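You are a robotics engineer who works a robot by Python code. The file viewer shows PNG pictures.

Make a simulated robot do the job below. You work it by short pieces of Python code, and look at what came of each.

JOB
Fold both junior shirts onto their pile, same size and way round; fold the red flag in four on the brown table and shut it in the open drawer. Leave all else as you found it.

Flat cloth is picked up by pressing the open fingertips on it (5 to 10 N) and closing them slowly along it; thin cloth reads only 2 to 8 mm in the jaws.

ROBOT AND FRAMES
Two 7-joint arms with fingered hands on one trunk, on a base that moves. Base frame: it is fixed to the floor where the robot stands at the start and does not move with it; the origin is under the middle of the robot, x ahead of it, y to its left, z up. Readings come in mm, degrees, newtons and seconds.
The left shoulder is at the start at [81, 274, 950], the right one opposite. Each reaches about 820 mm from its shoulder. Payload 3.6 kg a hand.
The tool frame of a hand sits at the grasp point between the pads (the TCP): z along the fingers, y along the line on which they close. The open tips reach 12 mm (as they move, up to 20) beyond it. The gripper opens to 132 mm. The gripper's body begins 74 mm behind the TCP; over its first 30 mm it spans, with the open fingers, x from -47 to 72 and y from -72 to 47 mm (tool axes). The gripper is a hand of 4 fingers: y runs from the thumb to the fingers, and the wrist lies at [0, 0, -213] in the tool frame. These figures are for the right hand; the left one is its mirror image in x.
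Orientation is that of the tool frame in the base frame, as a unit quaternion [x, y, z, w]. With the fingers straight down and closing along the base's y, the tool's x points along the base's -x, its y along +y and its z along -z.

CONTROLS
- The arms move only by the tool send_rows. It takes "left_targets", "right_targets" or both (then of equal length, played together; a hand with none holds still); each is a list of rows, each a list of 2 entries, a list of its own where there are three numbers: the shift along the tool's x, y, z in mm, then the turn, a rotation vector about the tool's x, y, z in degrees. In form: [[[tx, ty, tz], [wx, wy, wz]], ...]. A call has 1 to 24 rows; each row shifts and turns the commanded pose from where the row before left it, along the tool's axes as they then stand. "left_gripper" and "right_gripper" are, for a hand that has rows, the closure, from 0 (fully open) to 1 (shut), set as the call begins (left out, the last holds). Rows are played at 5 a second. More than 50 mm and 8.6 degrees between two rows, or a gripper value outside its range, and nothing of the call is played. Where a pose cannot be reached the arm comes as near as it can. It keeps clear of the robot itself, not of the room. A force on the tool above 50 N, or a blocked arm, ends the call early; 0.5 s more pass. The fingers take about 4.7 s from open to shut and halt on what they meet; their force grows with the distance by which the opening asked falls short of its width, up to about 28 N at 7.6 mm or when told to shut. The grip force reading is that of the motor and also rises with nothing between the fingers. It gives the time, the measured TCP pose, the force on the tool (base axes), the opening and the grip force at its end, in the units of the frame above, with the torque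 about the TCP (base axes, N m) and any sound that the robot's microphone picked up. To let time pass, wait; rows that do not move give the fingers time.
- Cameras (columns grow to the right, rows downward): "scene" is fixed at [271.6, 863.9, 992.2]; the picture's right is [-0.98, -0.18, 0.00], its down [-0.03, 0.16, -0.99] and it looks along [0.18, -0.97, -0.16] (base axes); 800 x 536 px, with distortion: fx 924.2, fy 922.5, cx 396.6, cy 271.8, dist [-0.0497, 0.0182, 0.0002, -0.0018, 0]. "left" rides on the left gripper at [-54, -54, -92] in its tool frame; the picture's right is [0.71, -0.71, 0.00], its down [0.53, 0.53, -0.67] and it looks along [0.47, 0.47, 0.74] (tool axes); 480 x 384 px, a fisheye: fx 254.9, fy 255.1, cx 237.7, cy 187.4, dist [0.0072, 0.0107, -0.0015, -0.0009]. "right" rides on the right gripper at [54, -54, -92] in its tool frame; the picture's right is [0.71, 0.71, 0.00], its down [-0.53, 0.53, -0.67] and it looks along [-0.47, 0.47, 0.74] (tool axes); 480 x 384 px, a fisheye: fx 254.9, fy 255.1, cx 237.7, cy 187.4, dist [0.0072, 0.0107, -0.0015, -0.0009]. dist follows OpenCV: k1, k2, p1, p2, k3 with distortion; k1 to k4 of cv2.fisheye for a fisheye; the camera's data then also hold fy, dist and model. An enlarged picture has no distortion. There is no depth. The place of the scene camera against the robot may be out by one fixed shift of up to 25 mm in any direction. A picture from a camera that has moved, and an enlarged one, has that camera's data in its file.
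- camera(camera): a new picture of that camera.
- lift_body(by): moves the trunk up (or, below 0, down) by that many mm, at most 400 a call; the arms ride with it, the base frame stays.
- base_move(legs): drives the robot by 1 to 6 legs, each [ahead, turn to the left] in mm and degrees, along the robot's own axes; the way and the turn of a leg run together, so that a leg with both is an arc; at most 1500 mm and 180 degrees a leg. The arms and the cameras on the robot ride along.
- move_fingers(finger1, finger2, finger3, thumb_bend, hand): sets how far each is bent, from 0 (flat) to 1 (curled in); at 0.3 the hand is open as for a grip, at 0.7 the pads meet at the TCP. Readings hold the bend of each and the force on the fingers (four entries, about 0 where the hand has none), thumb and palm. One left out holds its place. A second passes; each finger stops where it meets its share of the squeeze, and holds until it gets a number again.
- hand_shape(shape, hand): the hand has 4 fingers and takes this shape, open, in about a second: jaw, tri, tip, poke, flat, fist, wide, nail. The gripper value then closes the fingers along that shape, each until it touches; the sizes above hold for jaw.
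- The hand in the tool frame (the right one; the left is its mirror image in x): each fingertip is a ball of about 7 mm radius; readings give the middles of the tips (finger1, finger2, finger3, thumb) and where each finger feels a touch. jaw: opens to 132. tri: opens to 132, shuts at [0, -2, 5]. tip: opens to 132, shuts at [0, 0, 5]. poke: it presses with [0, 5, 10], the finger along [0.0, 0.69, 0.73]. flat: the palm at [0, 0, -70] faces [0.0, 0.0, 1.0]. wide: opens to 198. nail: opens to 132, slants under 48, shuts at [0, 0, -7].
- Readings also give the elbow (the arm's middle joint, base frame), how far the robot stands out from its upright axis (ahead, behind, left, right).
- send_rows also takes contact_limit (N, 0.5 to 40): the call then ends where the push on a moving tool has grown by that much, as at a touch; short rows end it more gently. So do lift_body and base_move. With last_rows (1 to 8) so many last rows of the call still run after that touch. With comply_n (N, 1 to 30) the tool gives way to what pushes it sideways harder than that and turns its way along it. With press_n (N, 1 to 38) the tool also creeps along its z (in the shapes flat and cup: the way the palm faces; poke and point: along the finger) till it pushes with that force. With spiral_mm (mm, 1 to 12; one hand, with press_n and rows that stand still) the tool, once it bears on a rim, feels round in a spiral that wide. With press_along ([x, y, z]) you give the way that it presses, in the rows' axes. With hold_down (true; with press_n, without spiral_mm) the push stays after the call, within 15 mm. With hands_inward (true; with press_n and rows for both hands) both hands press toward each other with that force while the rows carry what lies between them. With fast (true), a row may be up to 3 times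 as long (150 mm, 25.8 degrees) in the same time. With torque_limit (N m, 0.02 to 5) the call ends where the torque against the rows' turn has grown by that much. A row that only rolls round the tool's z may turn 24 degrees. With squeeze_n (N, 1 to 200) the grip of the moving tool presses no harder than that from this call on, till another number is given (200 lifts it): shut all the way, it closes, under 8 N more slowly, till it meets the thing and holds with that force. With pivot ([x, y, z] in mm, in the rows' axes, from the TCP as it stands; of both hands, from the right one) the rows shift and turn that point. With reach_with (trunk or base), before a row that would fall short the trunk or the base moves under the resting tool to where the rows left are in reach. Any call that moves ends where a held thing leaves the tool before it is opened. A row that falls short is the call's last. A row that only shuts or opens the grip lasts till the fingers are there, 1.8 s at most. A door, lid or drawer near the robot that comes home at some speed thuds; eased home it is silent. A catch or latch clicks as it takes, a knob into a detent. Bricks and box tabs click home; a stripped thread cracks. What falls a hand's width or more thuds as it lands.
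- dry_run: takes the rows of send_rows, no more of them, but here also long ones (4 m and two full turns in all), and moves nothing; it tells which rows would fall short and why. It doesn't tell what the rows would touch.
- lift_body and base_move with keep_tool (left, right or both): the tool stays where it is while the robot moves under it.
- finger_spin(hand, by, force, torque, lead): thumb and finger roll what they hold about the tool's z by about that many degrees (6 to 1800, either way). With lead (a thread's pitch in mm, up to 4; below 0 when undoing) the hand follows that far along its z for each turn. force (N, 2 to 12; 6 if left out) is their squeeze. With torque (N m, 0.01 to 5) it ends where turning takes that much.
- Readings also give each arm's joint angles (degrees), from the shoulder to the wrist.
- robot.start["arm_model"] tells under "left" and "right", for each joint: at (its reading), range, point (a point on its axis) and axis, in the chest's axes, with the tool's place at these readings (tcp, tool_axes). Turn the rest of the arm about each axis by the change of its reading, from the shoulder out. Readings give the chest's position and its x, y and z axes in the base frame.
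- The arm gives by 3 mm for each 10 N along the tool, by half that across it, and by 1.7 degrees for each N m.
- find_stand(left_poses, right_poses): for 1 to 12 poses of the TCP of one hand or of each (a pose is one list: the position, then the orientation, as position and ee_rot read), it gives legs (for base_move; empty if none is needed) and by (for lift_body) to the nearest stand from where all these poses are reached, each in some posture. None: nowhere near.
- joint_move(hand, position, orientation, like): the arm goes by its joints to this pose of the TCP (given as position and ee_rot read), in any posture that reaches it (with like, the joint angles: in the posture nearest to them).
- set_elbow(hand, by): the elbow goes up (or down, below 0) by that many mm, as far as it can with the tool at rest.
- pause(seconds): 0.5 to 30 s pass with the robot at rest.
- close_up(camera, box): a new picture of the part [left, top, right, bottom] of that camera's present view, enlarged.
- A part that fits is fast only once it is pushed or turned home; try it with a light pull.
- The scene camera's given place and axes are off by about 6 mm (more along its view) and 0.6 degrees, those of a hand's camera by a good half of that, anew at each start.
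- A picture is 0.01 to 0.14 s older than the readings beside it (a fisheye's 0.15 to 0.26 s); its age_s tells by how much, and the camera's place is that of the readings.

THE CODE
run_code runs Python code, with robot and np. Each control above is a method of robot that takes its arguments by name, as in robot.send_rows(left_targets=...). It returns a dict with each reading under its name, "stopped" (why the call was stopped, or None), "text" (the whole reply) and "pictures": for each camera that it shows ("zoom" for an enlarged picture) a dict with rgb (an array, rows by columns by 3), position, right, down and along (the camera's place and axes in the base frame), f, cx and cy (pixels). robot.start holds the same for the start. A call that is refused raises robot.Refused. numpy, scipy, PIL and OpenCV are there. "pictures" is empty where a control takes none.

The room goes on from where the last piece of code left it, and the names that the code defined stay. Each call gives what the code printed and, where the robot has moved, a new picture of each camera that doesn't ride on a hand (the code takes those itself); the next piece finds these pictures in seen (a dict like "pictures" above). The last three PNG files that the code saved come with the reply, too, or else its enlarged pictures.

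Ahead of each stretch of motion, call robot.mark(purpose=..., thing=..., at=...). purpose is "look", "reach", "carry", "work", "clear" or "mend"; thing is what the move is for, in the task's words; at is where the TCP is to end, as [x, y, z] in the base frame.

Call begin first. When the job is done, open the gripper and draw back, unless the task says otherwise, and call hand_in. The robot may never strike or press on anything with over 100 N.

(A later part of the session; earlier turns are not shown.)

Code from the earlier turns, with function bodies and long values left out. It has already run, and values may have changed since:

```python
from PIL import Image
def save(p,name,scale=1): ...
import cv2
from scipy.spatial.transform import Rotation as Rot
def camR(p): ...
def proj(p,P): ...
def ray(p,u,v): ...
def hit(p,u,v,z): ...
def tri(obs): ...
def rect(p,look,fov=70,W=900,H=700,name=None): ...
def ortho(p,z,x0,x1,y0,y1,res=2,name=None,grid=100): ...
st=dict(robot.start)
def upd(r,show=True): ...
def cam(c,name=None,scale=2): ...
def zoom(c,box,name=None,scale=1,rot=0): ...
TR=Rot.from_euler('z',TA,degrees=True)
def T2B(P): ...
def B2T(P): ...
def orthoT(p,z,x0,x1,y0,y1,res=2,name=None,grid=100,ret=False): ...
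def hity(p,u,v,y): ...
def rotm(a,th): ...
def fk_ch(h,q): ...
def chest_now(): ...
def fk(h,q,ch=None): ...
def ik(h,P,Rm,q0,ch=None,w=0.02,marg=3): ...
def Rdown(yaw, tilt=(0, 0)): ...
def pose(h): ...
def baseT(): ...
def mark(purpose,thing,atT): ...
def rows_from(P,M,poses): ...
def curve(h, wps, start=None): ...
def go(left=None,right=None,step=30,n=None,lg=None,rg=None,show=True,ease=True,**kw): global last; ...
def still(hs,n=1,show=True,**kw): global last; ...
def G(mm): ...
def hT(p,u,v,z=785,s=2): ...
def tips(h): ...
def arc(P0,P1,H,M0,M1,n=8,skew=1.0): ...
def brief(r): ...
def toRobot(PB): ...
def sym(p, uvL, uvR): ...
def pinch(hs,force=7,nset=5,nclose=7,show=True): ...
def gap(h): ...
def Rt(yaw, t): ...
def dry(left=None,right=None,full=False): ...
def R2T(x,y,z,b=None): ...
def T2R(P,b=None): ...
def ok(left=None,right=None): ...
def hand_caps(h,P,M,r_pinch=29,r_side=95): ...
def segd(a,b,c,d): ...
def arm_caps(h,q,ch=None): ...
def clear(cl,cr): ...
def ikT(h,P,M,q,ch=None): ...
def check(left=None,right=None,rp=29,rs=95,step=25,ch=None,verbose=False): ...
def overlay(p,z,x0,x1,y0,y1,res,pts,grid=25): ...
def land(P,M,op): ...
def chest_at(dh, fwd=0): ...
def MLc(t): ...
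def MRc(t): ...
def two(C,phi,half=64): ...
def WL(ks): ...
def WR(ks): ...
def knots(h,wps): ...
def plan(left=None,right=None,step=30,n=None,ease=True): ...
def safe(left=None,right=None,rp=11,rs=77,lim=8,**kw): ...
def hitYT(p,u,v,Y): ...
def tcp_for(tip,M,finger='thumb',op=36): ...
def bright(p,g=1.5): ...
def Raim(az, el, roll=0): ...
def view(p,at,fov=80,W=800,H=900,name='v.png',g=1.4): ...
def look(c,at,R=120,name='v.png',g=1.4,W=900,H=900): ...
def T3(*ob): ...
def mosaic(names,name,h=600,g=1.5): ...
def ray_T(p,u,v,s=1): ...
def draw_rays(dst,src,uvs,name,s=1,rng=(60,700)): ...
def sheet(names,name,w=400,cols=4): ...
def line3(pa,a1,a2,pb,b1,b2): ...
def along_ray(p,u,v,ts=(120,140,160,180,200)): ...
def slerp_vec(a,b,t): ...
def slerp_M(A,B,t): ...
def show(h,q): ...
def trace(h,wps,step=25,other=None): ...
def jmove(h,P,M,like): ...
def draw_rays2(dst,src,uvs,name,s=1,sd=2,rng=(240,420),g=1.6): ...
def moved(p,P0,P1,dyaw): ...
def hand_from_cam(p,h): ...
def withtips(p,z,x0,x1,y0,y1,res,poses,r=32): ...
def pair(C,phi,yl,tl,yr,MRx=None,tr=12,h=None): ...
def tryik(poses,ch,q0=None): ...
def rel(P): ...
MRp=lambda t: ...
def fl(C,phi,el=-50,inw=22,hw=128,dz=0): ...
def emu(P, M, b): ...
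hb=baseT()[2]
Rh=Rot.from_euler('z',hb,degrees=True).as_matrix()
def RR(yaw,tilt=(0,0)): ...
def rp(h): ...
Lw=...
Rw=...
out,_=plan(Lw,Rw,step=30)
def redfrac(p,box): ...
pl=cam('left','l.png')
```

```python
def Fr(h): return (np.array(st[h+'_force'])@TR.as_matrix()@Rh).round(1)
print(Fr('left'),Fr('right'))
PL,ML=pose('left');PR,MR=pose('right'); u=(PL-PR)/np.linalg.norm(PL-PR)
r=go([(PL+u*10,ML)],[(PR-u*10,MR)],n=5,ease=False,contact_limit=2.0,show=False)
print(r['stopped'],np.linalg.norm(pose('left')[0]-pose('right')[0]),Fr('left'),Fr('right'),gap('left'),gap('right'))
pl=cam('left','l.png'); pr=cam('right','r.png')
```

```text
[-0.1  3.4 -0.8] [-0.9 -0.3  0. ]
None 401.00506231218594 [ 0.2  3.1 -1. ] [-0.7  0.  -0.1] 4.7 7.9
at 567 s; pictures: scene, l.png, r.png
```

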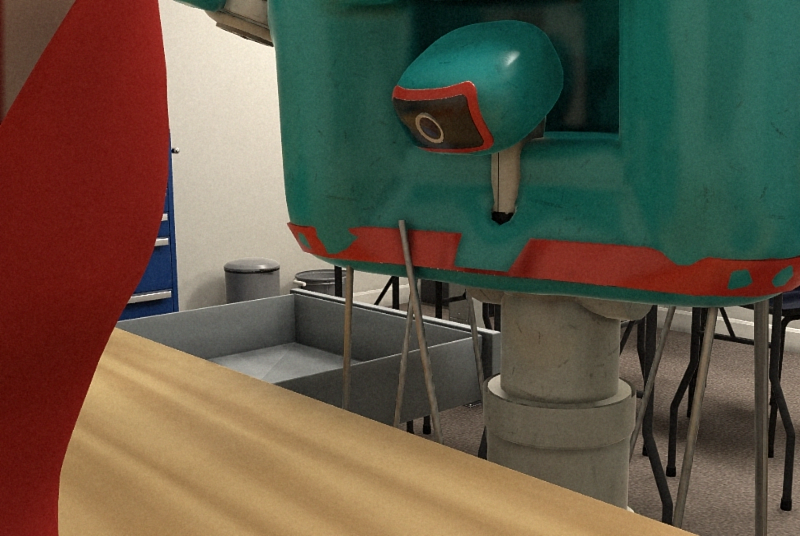

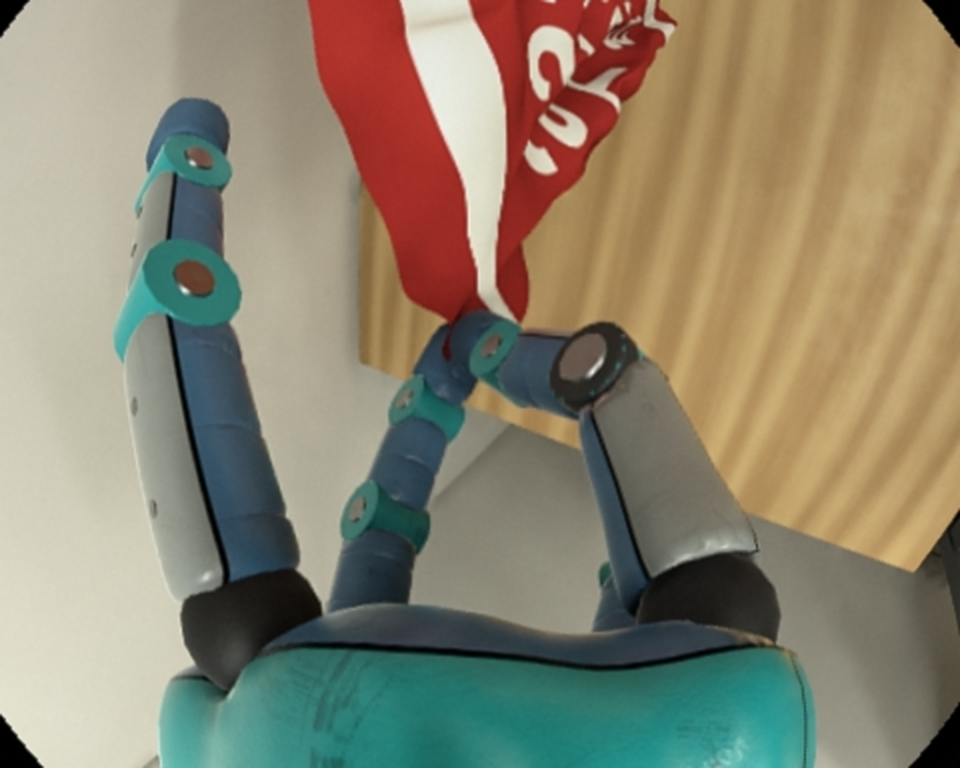

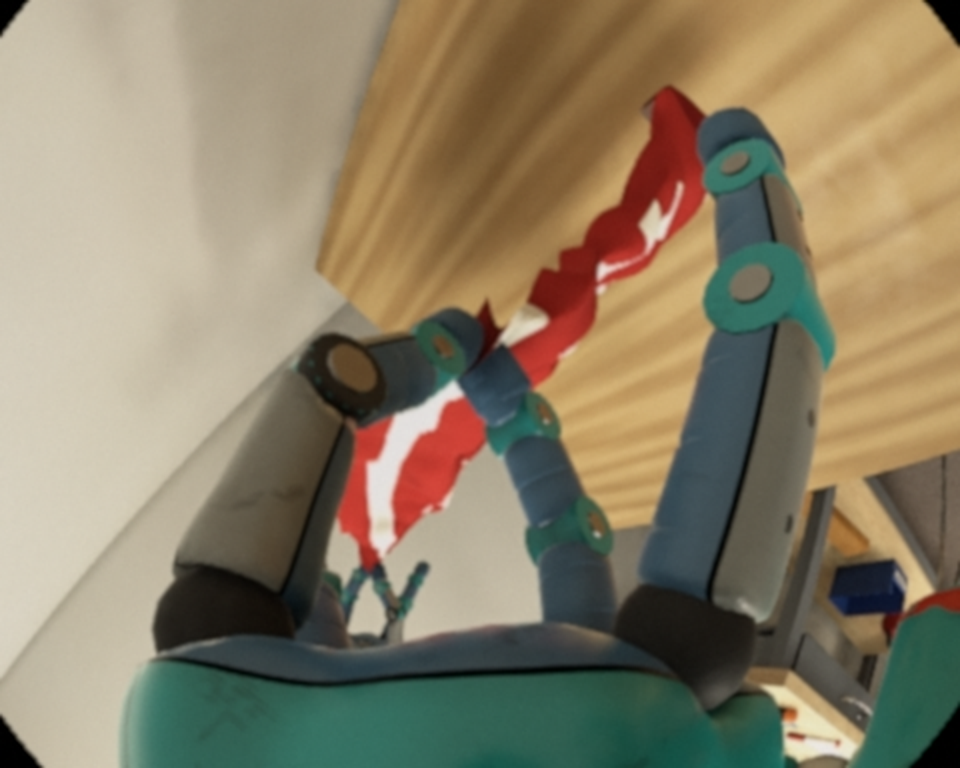

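```python
PL,ML=pose('left');PR,MR=pose('right')
r=go([(PL+u*8,ML)],[(PR-u*8,MR)],n=5,ease=False,contact_limit=1.8,show=False)
print(r['stopped'],np.linalg.norm(pose('left')[0]-pose('right')[0]),Fr('left'),Fr('right'),gap('left'),gap('right'))
pl=cam('left','l.png'); pr=cam('right','r.png')
```

```text
None 417.0257665900275 [ 0.   3.1 -0.9] [-1.   0.3  0.1] 4.7 7.9
at 573 s; pictures: scene, l.png, r.png
```

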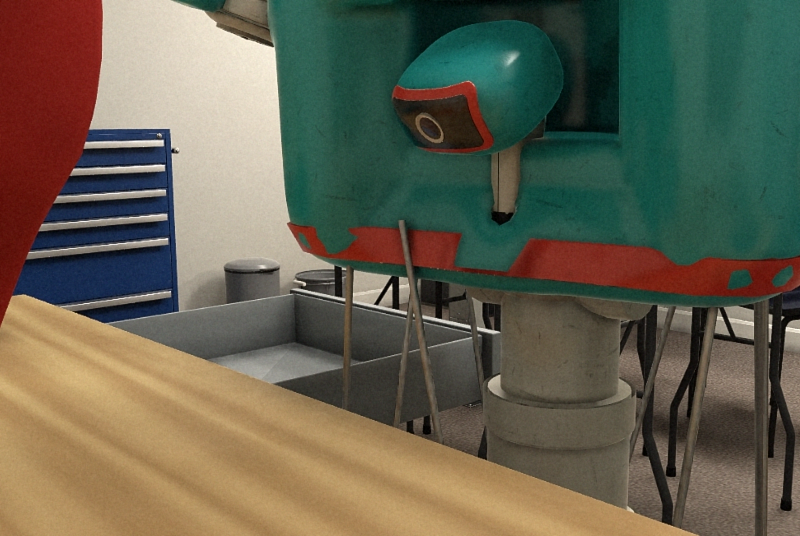

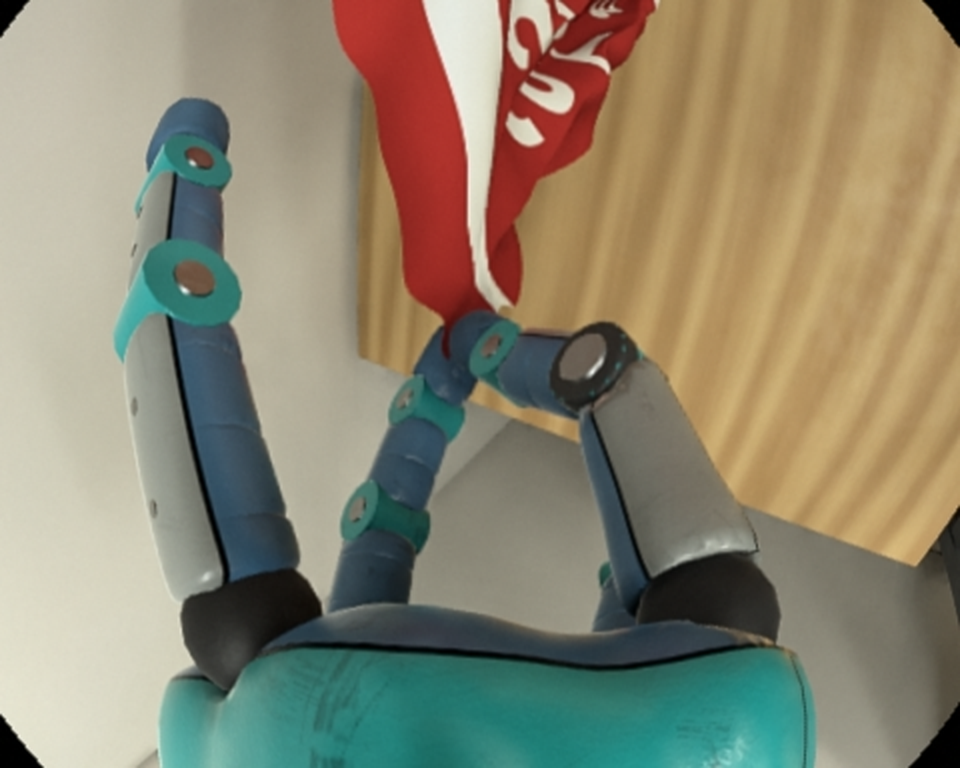

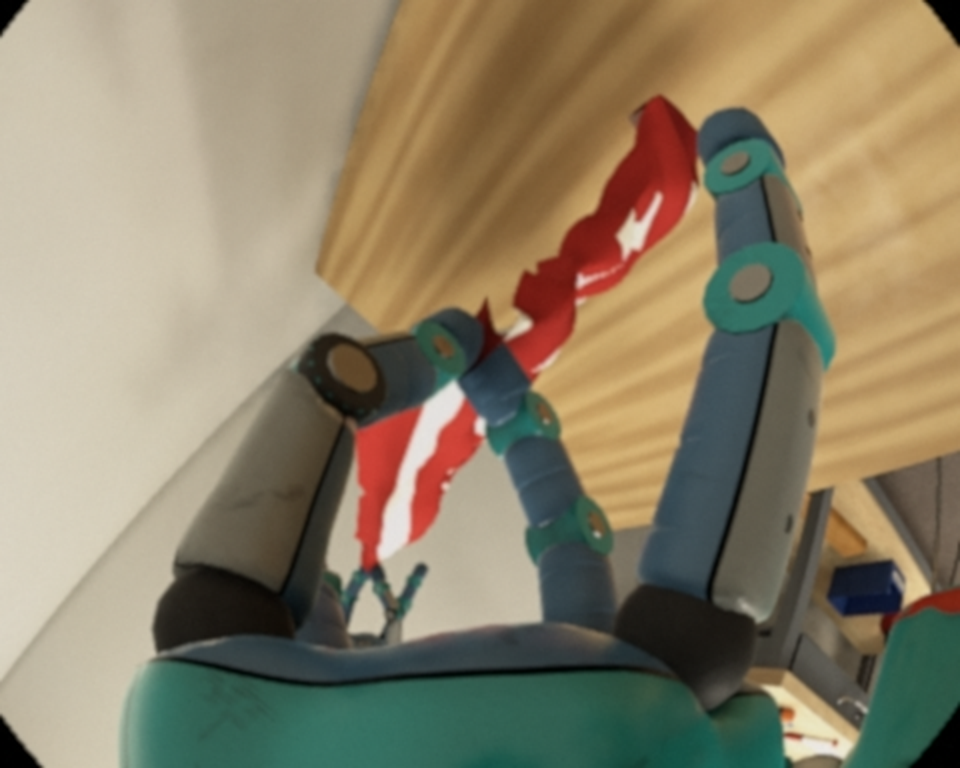

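```python
yl,yr=rp('left')[1],rp('right')[1]; print(yl,yr)
yl,yr=350,-68
Lw=[(R2T(640,yl,1070),RR(35,(28,-20))),(R2T(505,yl,940),RR(38,(24,-18))),(R2T(395,yl-1,850),RR(42,(14,-10))),(R2T(335,yl-3,806),RR(48,(2,-2)))]
Rw=[(R2T(640,yr,1070),RR(155,(28,20))),(R2T(505,yr,940),RR(155,(24,18))),(R2T(395,yr+1,850),RR(150,(14,10))),(R2T(335,yr+3,808),RR(145,(2,2)))]
r=safe(Lw,Rw,step=24)
print(gap('left'),gap('right'))
pl=cam('left','l.png'); pr=cam('right','r.png')
```

```text
351.2 -65.8
n 16 hands (249.1, 'cam', 'sideB', 15) arms (280.7, 'cam', 'fore', 15) ik err 0.0 q end {'left': [47, 86, -59, 131, -101, 73, -74], 'right': [82, 35, -84, 119, -103, 79, 136]}
[13 rows] every row is in reach
t=581.8 stop=None baseT=[-185.9  664.    11.6] chestz=1089.0
 left: T=[  72.6 1072.7  805.8] z_ax=[ 0.04 -0.02 -1.  ] y_ax=[0.51 0.86 0.  ] F=[-0.3  0.2  0. ] open=0.0 ff=28.1 q=[49, 87, -62, 131, -101, 72, -74]
 right: T=[157.5 666.2 807.9] z_ax=[ 0.03  0.04 -1.  ] y_ax=[-0.92  0.39 -0.01] F=[-0.6  0.1  0. ] open=0.0 ff=27.9 q=[83, 36, -84, 119, -103, 79, 136]
  >> stops so far: 1, the hardest at 52 N
6.0 7.9
at 582 s; pictures: scene, l.png, r.png
```

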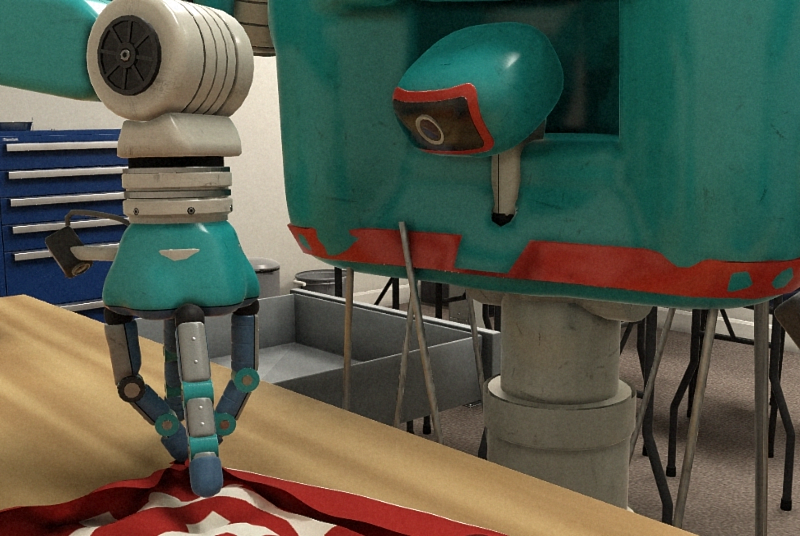

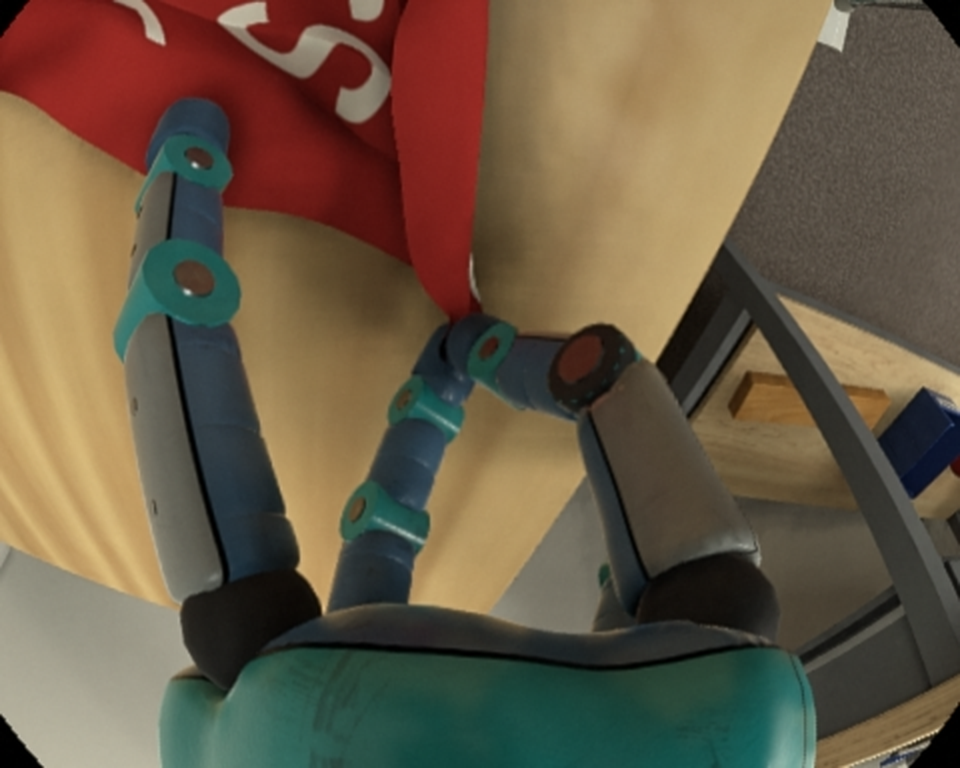

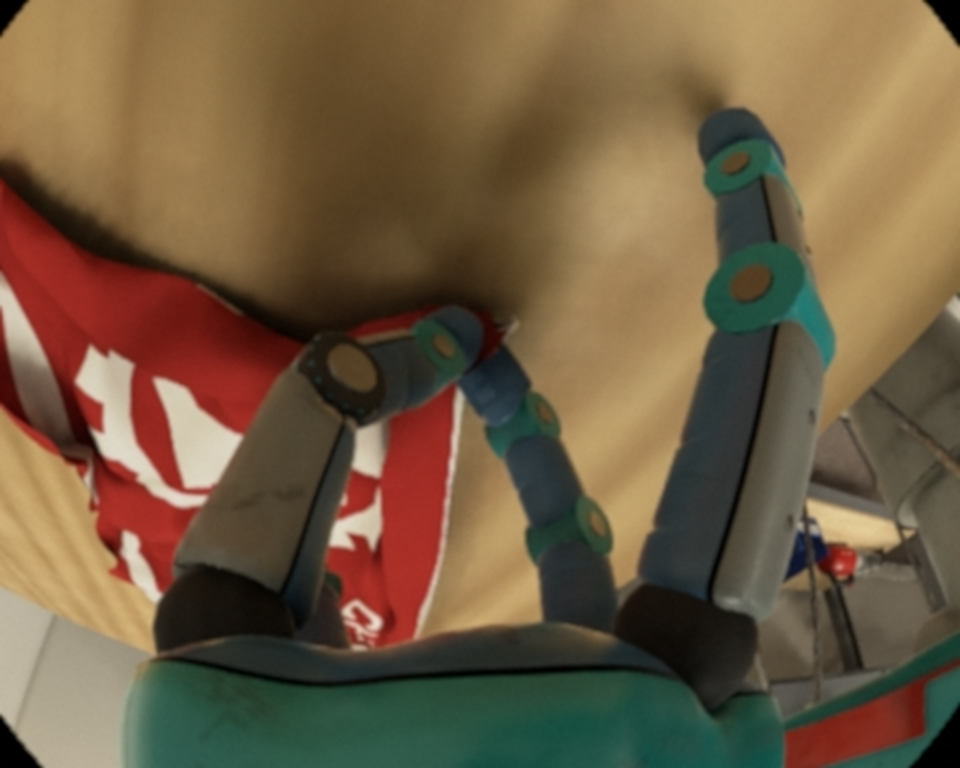

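```python
mark('clear','red flag',R2T(520,140,1000))
PL,ML=pose('left');PR,MR=pose('right')
go([(PL+[0,0,6],ML)],[(PR+[0,0,6],MR)],n=4,lg=G(46),rg=G(46),show=False)
mark('reach','red flag',R2T(580,300,800))
Lw=[(R2T(335,350,860),RR(55)),(R2T(430,340,960),RR(120,(10,-4))),(R2T(500,310,1010),RR(185,(20,-8)))]
Rw=[(R2T(335,-70,860),RR(147)),(R2T(430,-60,960),RR(160,(10,4))),(R2T(500,-30,1010),RR(175,(20,8)))]
r=safe(Lw,Rw,rp=29,rs=95,step=30)
pl=cam('left','l.png'); pr=cam('right','r.png')
def orthoR(p,z,x0,x1,y0,y1,res=1,grid=50,marks=(),b=None):
    b=baseT() if b is None else b
    xs=np.arange(x1,x0,-res); ys=np.arange(y1,y0,-res); Y,X=np.meshgrid(ys,xs); a=np.radians(b[2])
    PT=np.stack([b[0]+X*np.cos(a)-Y*np.sin(a),b[1]+X*np.sin(a)+Y*np.cos(a),np.full(X.shape,z)],-1)
    uv=np.nan_to_num(proj(p,T2B(PT)),nan=-10).astype(np.float32); im=cv2.remap(p['rgb'],uv[...,0],uv[...,1],cv2.INTER_CUBIC)
    for x in range(int(np.ceil(x0/grid))*grid,int(x1),grid):
        r_=int(round((x1-x)/res)); cv2.putText(im,str(x),(2,r_+4),0,0.4,(255,255,0),1)
        for y in range(int(np.ceil(y0/grid))*grid,int(y1),grid):
            c=int(round((y1-y)/res)); cv2.line(im,(c-2,r_),(c+2,r_),(0,255,255),1); cv2.line(im,(c,r_-2),(c,r_+2),(0,255,255),1)
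    for y in range(int(np.ceil(y0/grid))*grid,int(y1),grid): cv2.putText(im,str(y),(int((y1-y)/res)-12,12),0,0.35,(255,255,0),1)
    for P,M,r_ in marks:
        for t,c in (([0,r_,5],(0,255,0)),([0,-r_,5],(0,0,255)),([96,0,-9],(255,255,0)),([-96,0,-9],(255,255,0))):
            X_=T2R(P+M@np.array(t),b); cv2.circle(im,(int((y1-X_[1])/res),int((x1-X_[0])/res)),int(7/res),c,1)
    return im
Image.fromarray(np.vstack([orthoR(pl,792,290,650,-130,420,0.6),orthoR(pr,792,290,650,-130,420,0.6)])).save('o.png')
```

```text
n 24 hands (136.2, 'sideA', 'sideB', 23) arms (280.0, 'cam', 'fore', 1) ik err 0.0 q end {'left': [75, 78, -52, 109, -89, 82, 54], 'right': [101, 37, -71, 96, -95, 83, 85]}
[20 rows] every row is in reach
t=589.3 stop=None baseT=[-185.9  664.    11.6] chestz=1090.6
 left: T=[ 241.3 1067.9 1010.2] z_ax=[ 0.36 -0.06 -0.93] y_ax=[-0.9  -0.3  -0.33] F=[-0.7  2.  -0.2] open=47.3 ff=0.1 q=[74, 78, -50, 109, -90, 83, 54]
 right: T=[ 310.1  734.4 1009.7] z_ax=[ 0.31  0.2  -0.93] y_ax=[-0.94 -0.08 -0.33] F=[-0.7 -0.4  0.1] open=47.6 ff=0.1 q=[100, 37, -70, 96, -96, 83, 86]
  >> stops so far: 1, the hardest at 52 N
at 589 s; pictures: scene, l.png, r.png, o.png
```

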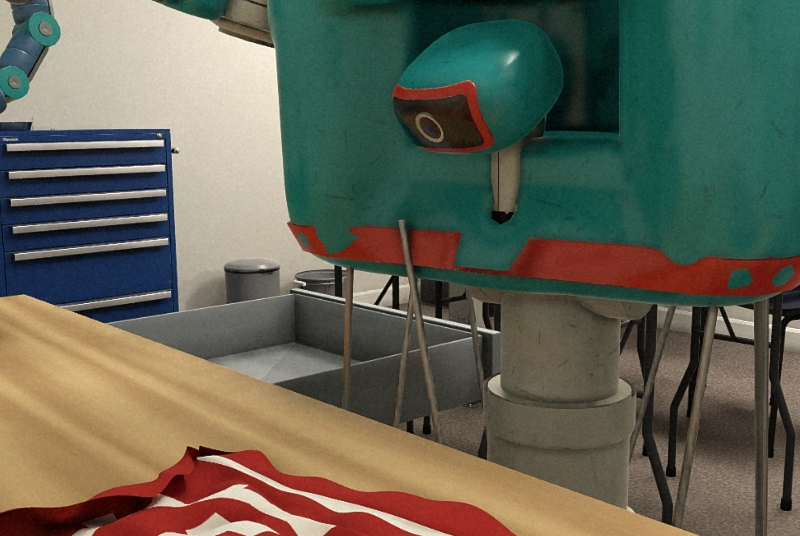

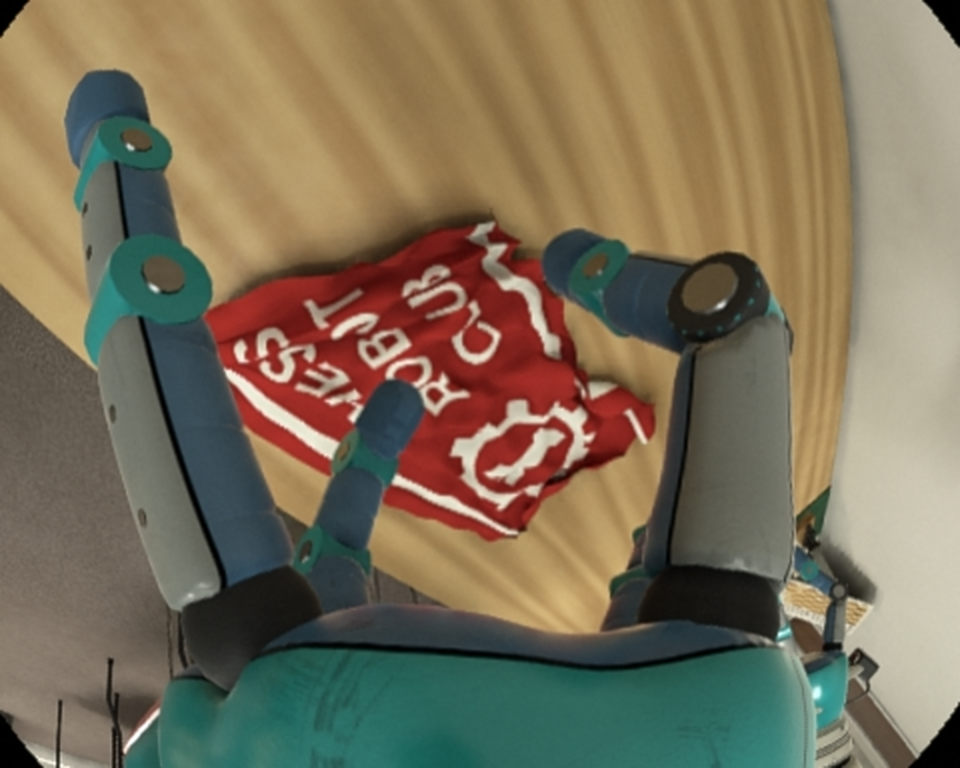

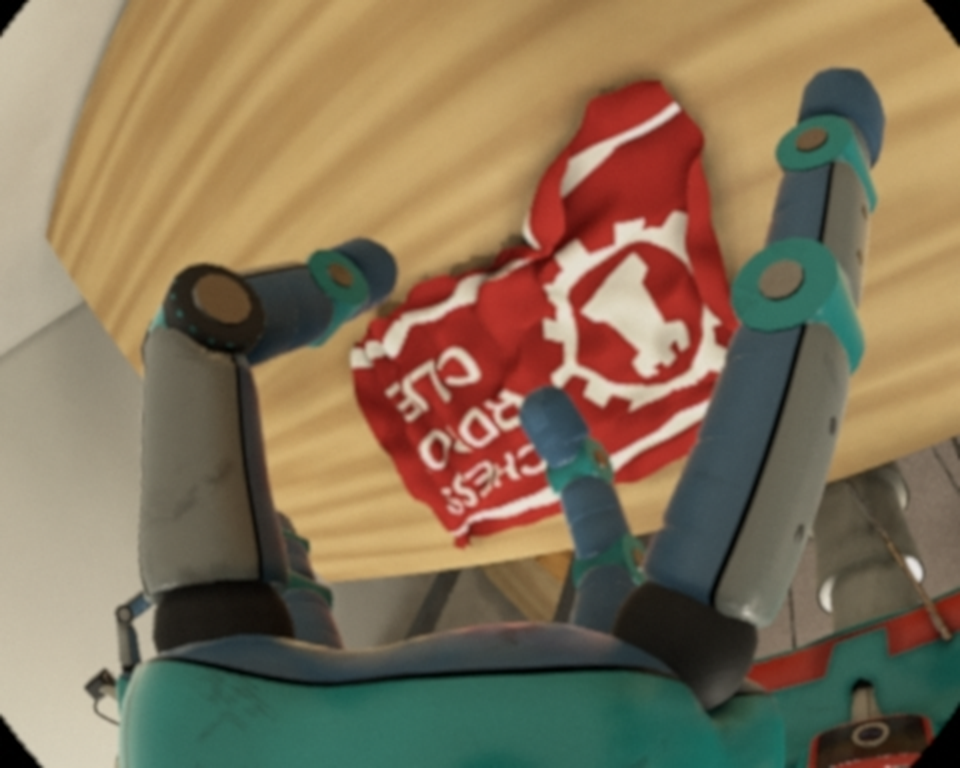

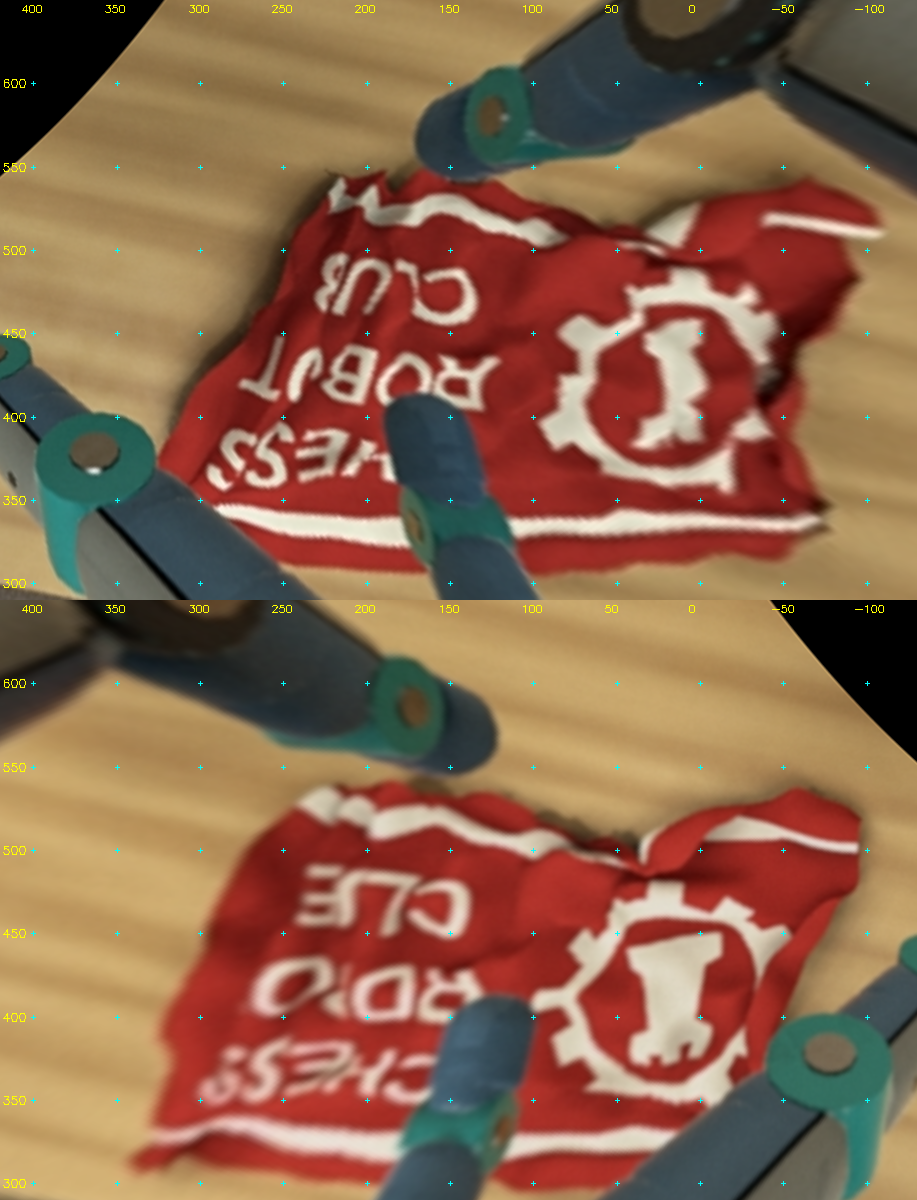

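```python
h1L=pl;h1R=pr
b1=look('left',R2T(535,225,800),70,'a.png',1.4); d1=look('right',R2T(515,-70,800),80,'b.png',1.4)
b1r=look('right',R2T(535,225,800),70,None,1.4); d1l=look('left',R2T(515,-70,800),80,None,1.4)
Image.fromarray(np.hstack([cv2.resize(b1r['rgb'],(600,600)),cv2.resize(d1l['rgb'],(600,600))])).save('c.png')
```

```text
Traceback (most recent call last):
  File "code244", line 3, in <module>
    b1r=look('right',R2T(535,225,800),70,None,1.4); d1l=look('left',R2T(515,-70,800),80,None,1.4)
  File "code85", line 10, in look
    z=zoom(c,box); q=rect(z,d,2*np.degrees(np.arctan(R/dist)),W,H); save(bright(q,g),name); return q
                                                                    ~~~~^^^^^^^^^^^^^^^^^^
  File "code1", line 8, in save
    im.save(name)
    ~~~~~~~^^^^^^
ValueError: unknown file extension:
at 589 s; pictures: a.png, b.png
```

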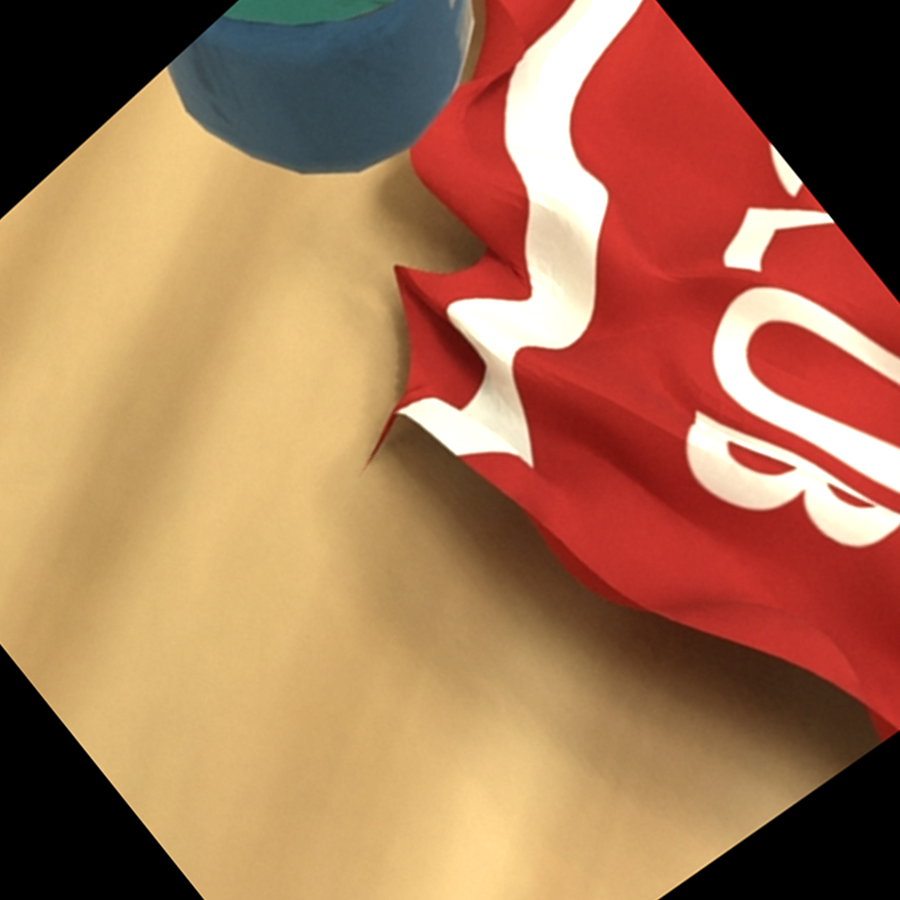

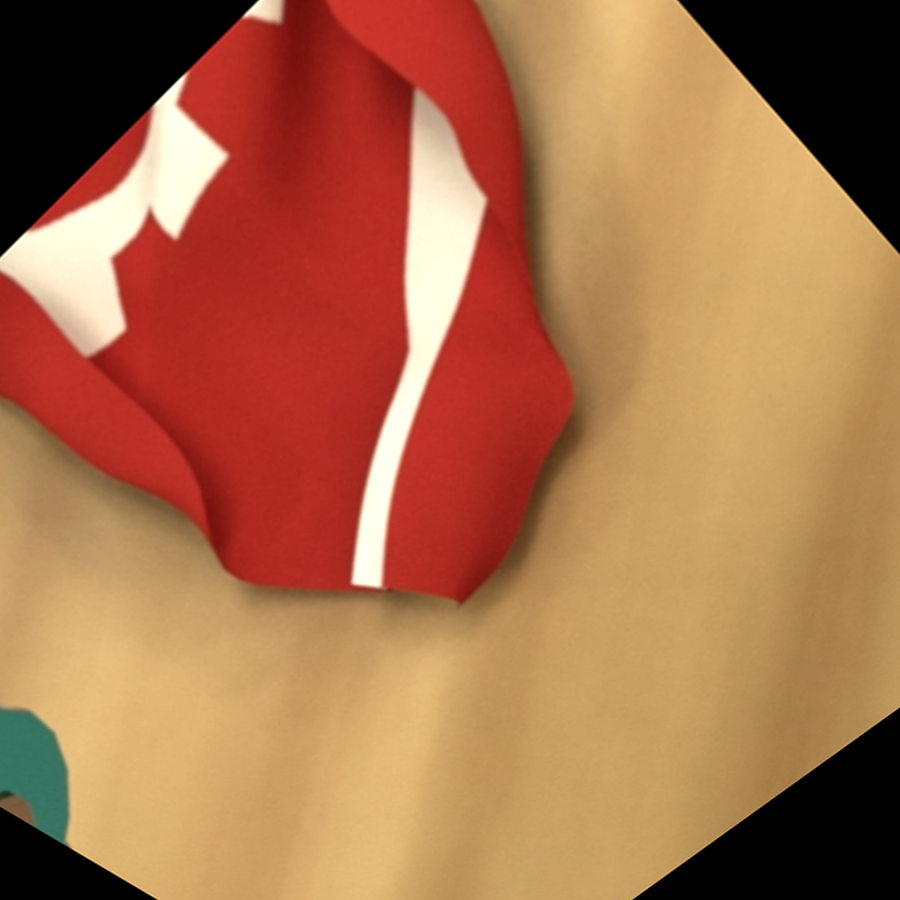

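```python
b1r=look('right',R2T(535,225,800),70,'a.png',1.4); d1l=look('left',R2T(515,-70,800),80,'b.png',1.4)
```

```text
at 589 s; pictures: a.png, b.png
```

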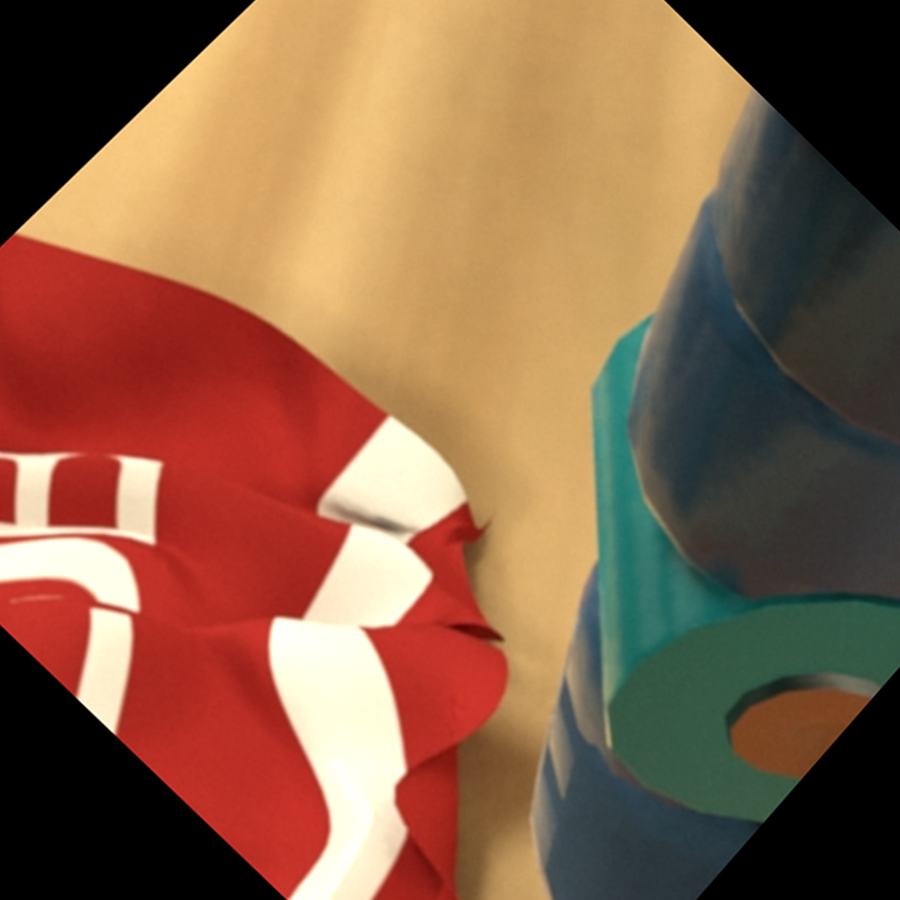

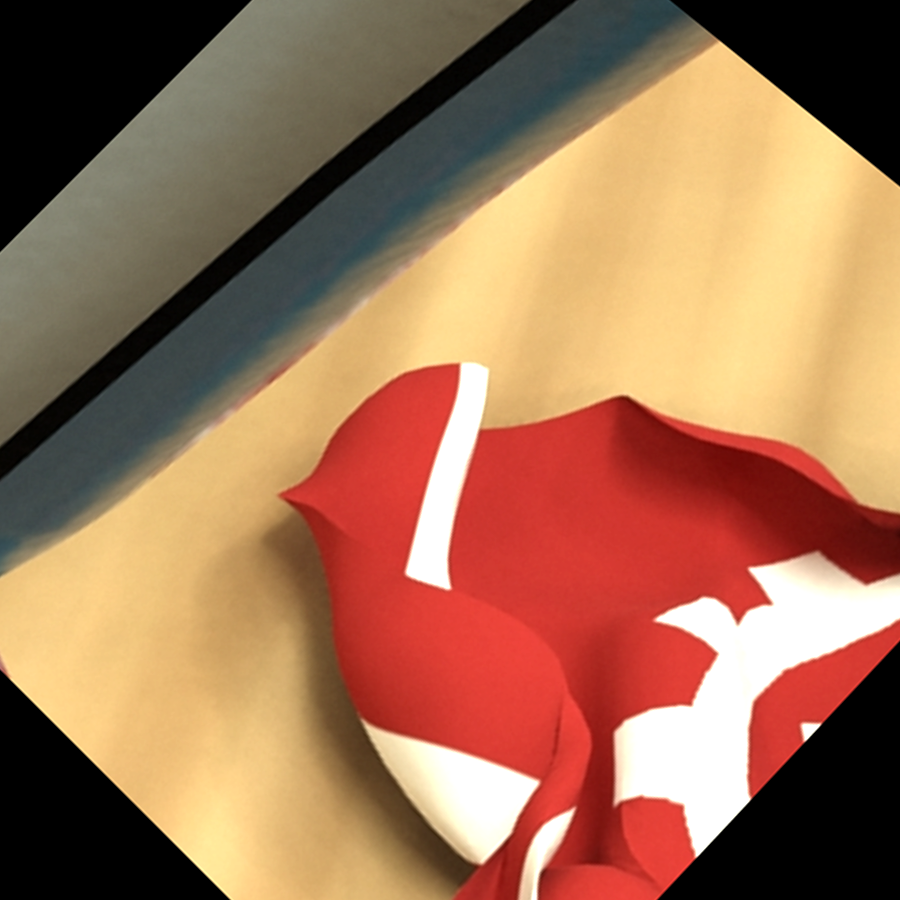

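```python
def TR3(*ob):
    X,e=T3(*ob); return T2R(X).round(1),e
print('B tip',TR3((b1,363,472,1),(b1r,492,520,1)))
print('B stripe lo',TR3((b1,397,412,1),(b1r,467,502,1)))
print('B stripe hi',TR3((b1,457,455,1),(b1r,389,416,1)))
print('B spike',TR3((b1,396,266,1),(b1r,504,641,1)))
print('B st inner',TR3((b1,533,467,1),(b1r,318,510,1)))
print('D stripe crest lo',TR3((d1,382,588,1),(d1l,461,363,1)))
print('D stripe crest hi',TR3((d1,352,585,1),(d1l,488,370,1)))
print('D spike',TR3((d1,573,398,1),(d1l,279,495,1)))
print('D short edge kink',TR3((d1,225,570,1),(d1l,625,397,1)))
print('D corner z=784',T2R(hT(d1,461,604,784,1)),T2R(hT(d1,461,604,800,1)))
```

```text
B tip (array([545.4, 223.6, 786.2]), array([3.9, 3.9]))
B stripe lo (array([540.8, 217.4, 796.3]), array([3.6, 3.6]))
B stripe hi (array([529.6, 228.3, 804.9]), array([3.9, 3.9]))
B spike (array([544.6, 189.4, 794.6]), array([3.6, 3.6]))
B st inner (array([518.1, 221.9, 791.2]), array([4., 4.]))
D stripe crest lo (array([508.5, -94.9, 802.7]), array([4.4, 4.4]))
D stripe crest hi (array([503.4, -94.6, 801.5]), array([4.5, 4.5]))
D spike (array([540.8, -59.3, 797.5]), array([4.2, 4.2]))
D short edge kink (array([479.2, -92.8, 796.8]), array([3.4, 3.4]))
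D corner z=784 [518.2  -96.97 784.  ] [518.06 -97.14 800.  ]
at 589 s; pictures: none, as the robot has not moved
```

```python
mark('reach','red flag',R2T(521,-93,795))
Lw=[(R2T(400,120,920),RR(182,(6,-6))),(R2T(338,-30,835),RR(180,(0,-1)))]
Rw=[(R2T(530,-90,930),RR(235,(6,2))),(R2T(521,-93,850),RR(275))]
r=safe(Lw,Rw,rp=29,rs=95,step=28,lg=G(4),rg=G(40))
pl=cam('left'); pr=cam('right'); d2=look('right',R2T(515,-85,795),60,'a.png',1.4)
MD=RR(275); PD=R2T(521,-92,800)
Image.fromarray(np.hstack([orthoR(pr,790,420,620,-190,10,0.3,20,[(PD,MD,26)]),orthoR(pl,790,250,450,-130,70,0.3,20,[(R2T(338,-30,797),RR(180),9)])])).save('o.png')
```

```text
n 18 hands (50.4, 'sideA', 'sideB', 12) arms (101.1, 'wrist', 'fore', 17) ik err 0.0 q end {'left': [82, 18, -74, 102, -101, 90, 99], 'right': [87, 32, -78, 76, -90, 84, -34]}
[15 rows] every row is in reach
t=593.5 stop=None baseT=[-185.9  664.    11.6] chestz=1091.3
 left: T=[149.8 703.2 835.4] z_ax=[ 0.   -0.02 -1.  ] y_ax=[-0.98 -0.2   0.  ] F=[-0.5  0.3  0. ] open=4.1 ff=0.2 q=[82, 18, -74, 103, -101, 90, 100]
 right: T=[342.8 678.4 850.1] z_ax=[ 0.  0. -1.] y_ax=[ 0.28 -0.96 -0.  ] F=[-0.4 -0.2  0.1] open=40.0 ff=0.0 q=[87, 32, -78, 77, -90, 84, -33]
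  >> stops so far: 1, the hardest at 52 N
at 593 s; pictures: scene, a.png, o.png
```

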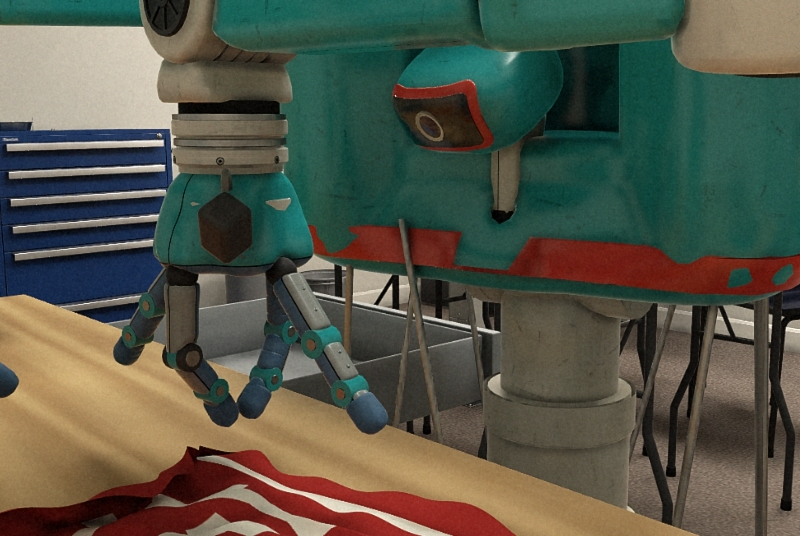

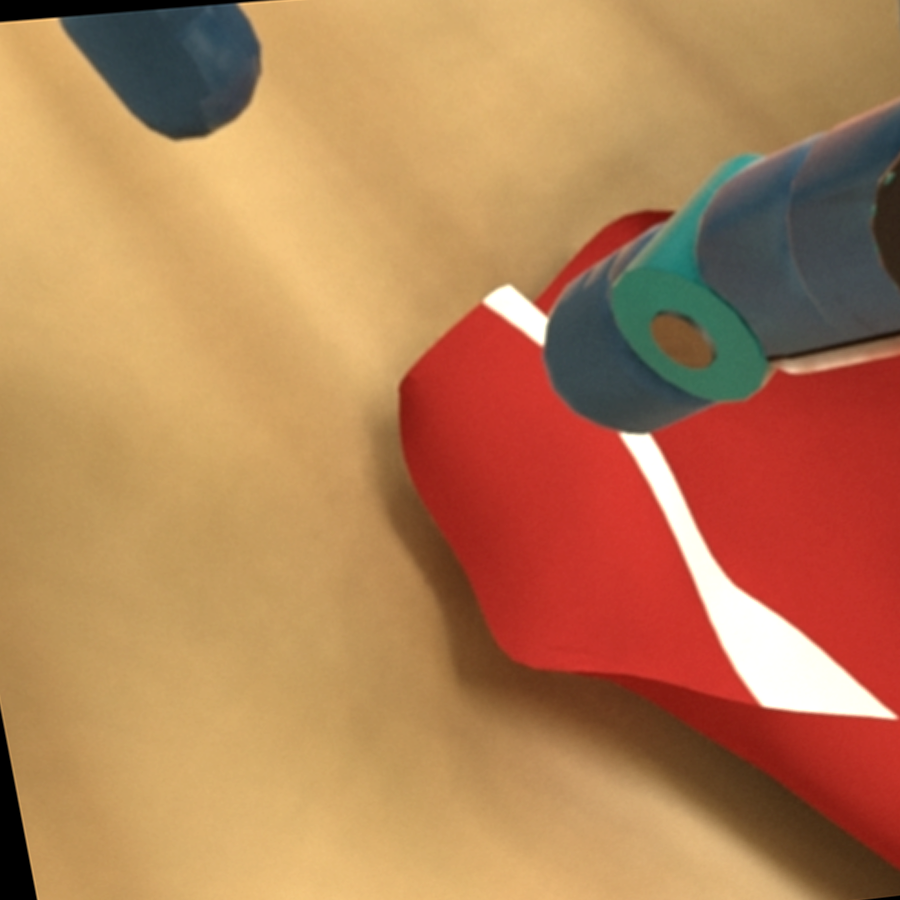

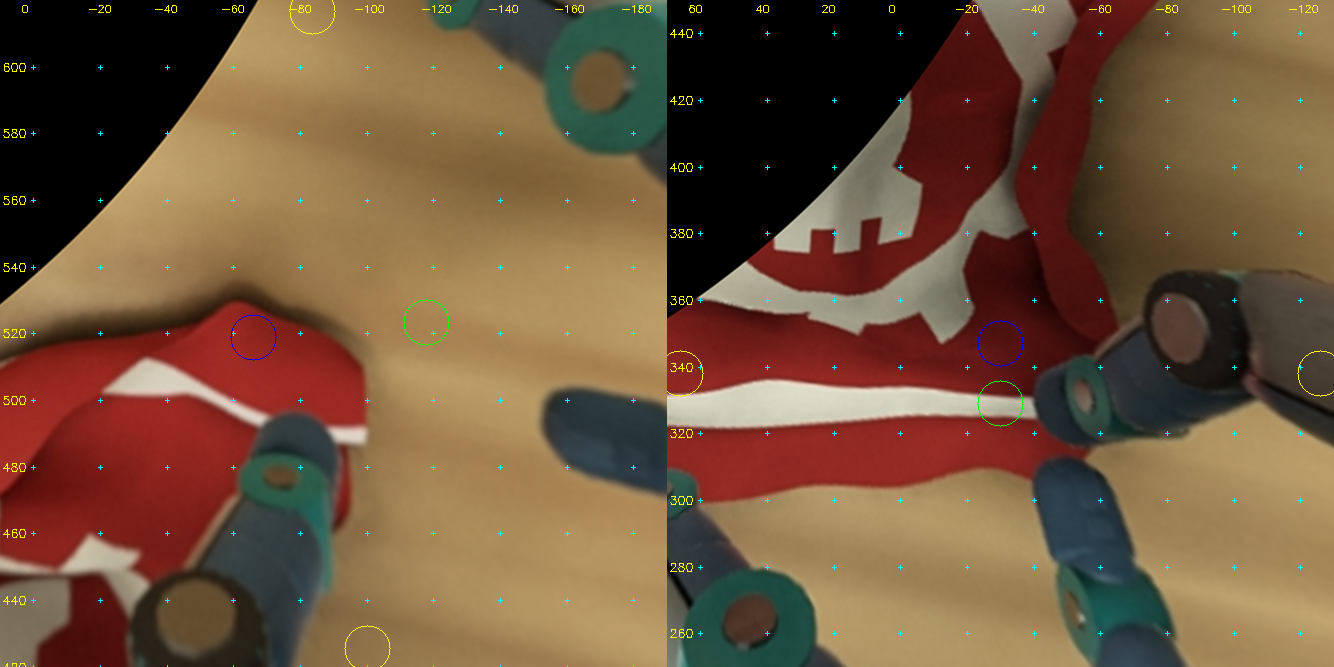

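```python
MD=RR(277); PD=R2T(516,-92,800)
go([(R2T(332,-30,815),RR(180)),(R2T(332,-30,798),RR(180))],[(PD+[0,0,22],MD),(PD,MD)],step=16,show=False)
still(['left','right'],4,press_n=7,show=False); print(rp('left'),rp('right'),st['left_finger forces'],st['right_finger forces'],Fr('left'),Fr('right'))
pr=cam('right','r.png')
```

```text
[331.7 -30.8 793.2] [516.2 -91.6 796.1] [0.0, 0.1, 0.1, 0.0, 0.0, 0.1] [0.0, 1.2, 0.0, 0.1, 0.0, 0.0] [-0.2  0.9  6.3] [-0.5 -0.3  7.3]
at 596 s; pictures: scene, r.png
```

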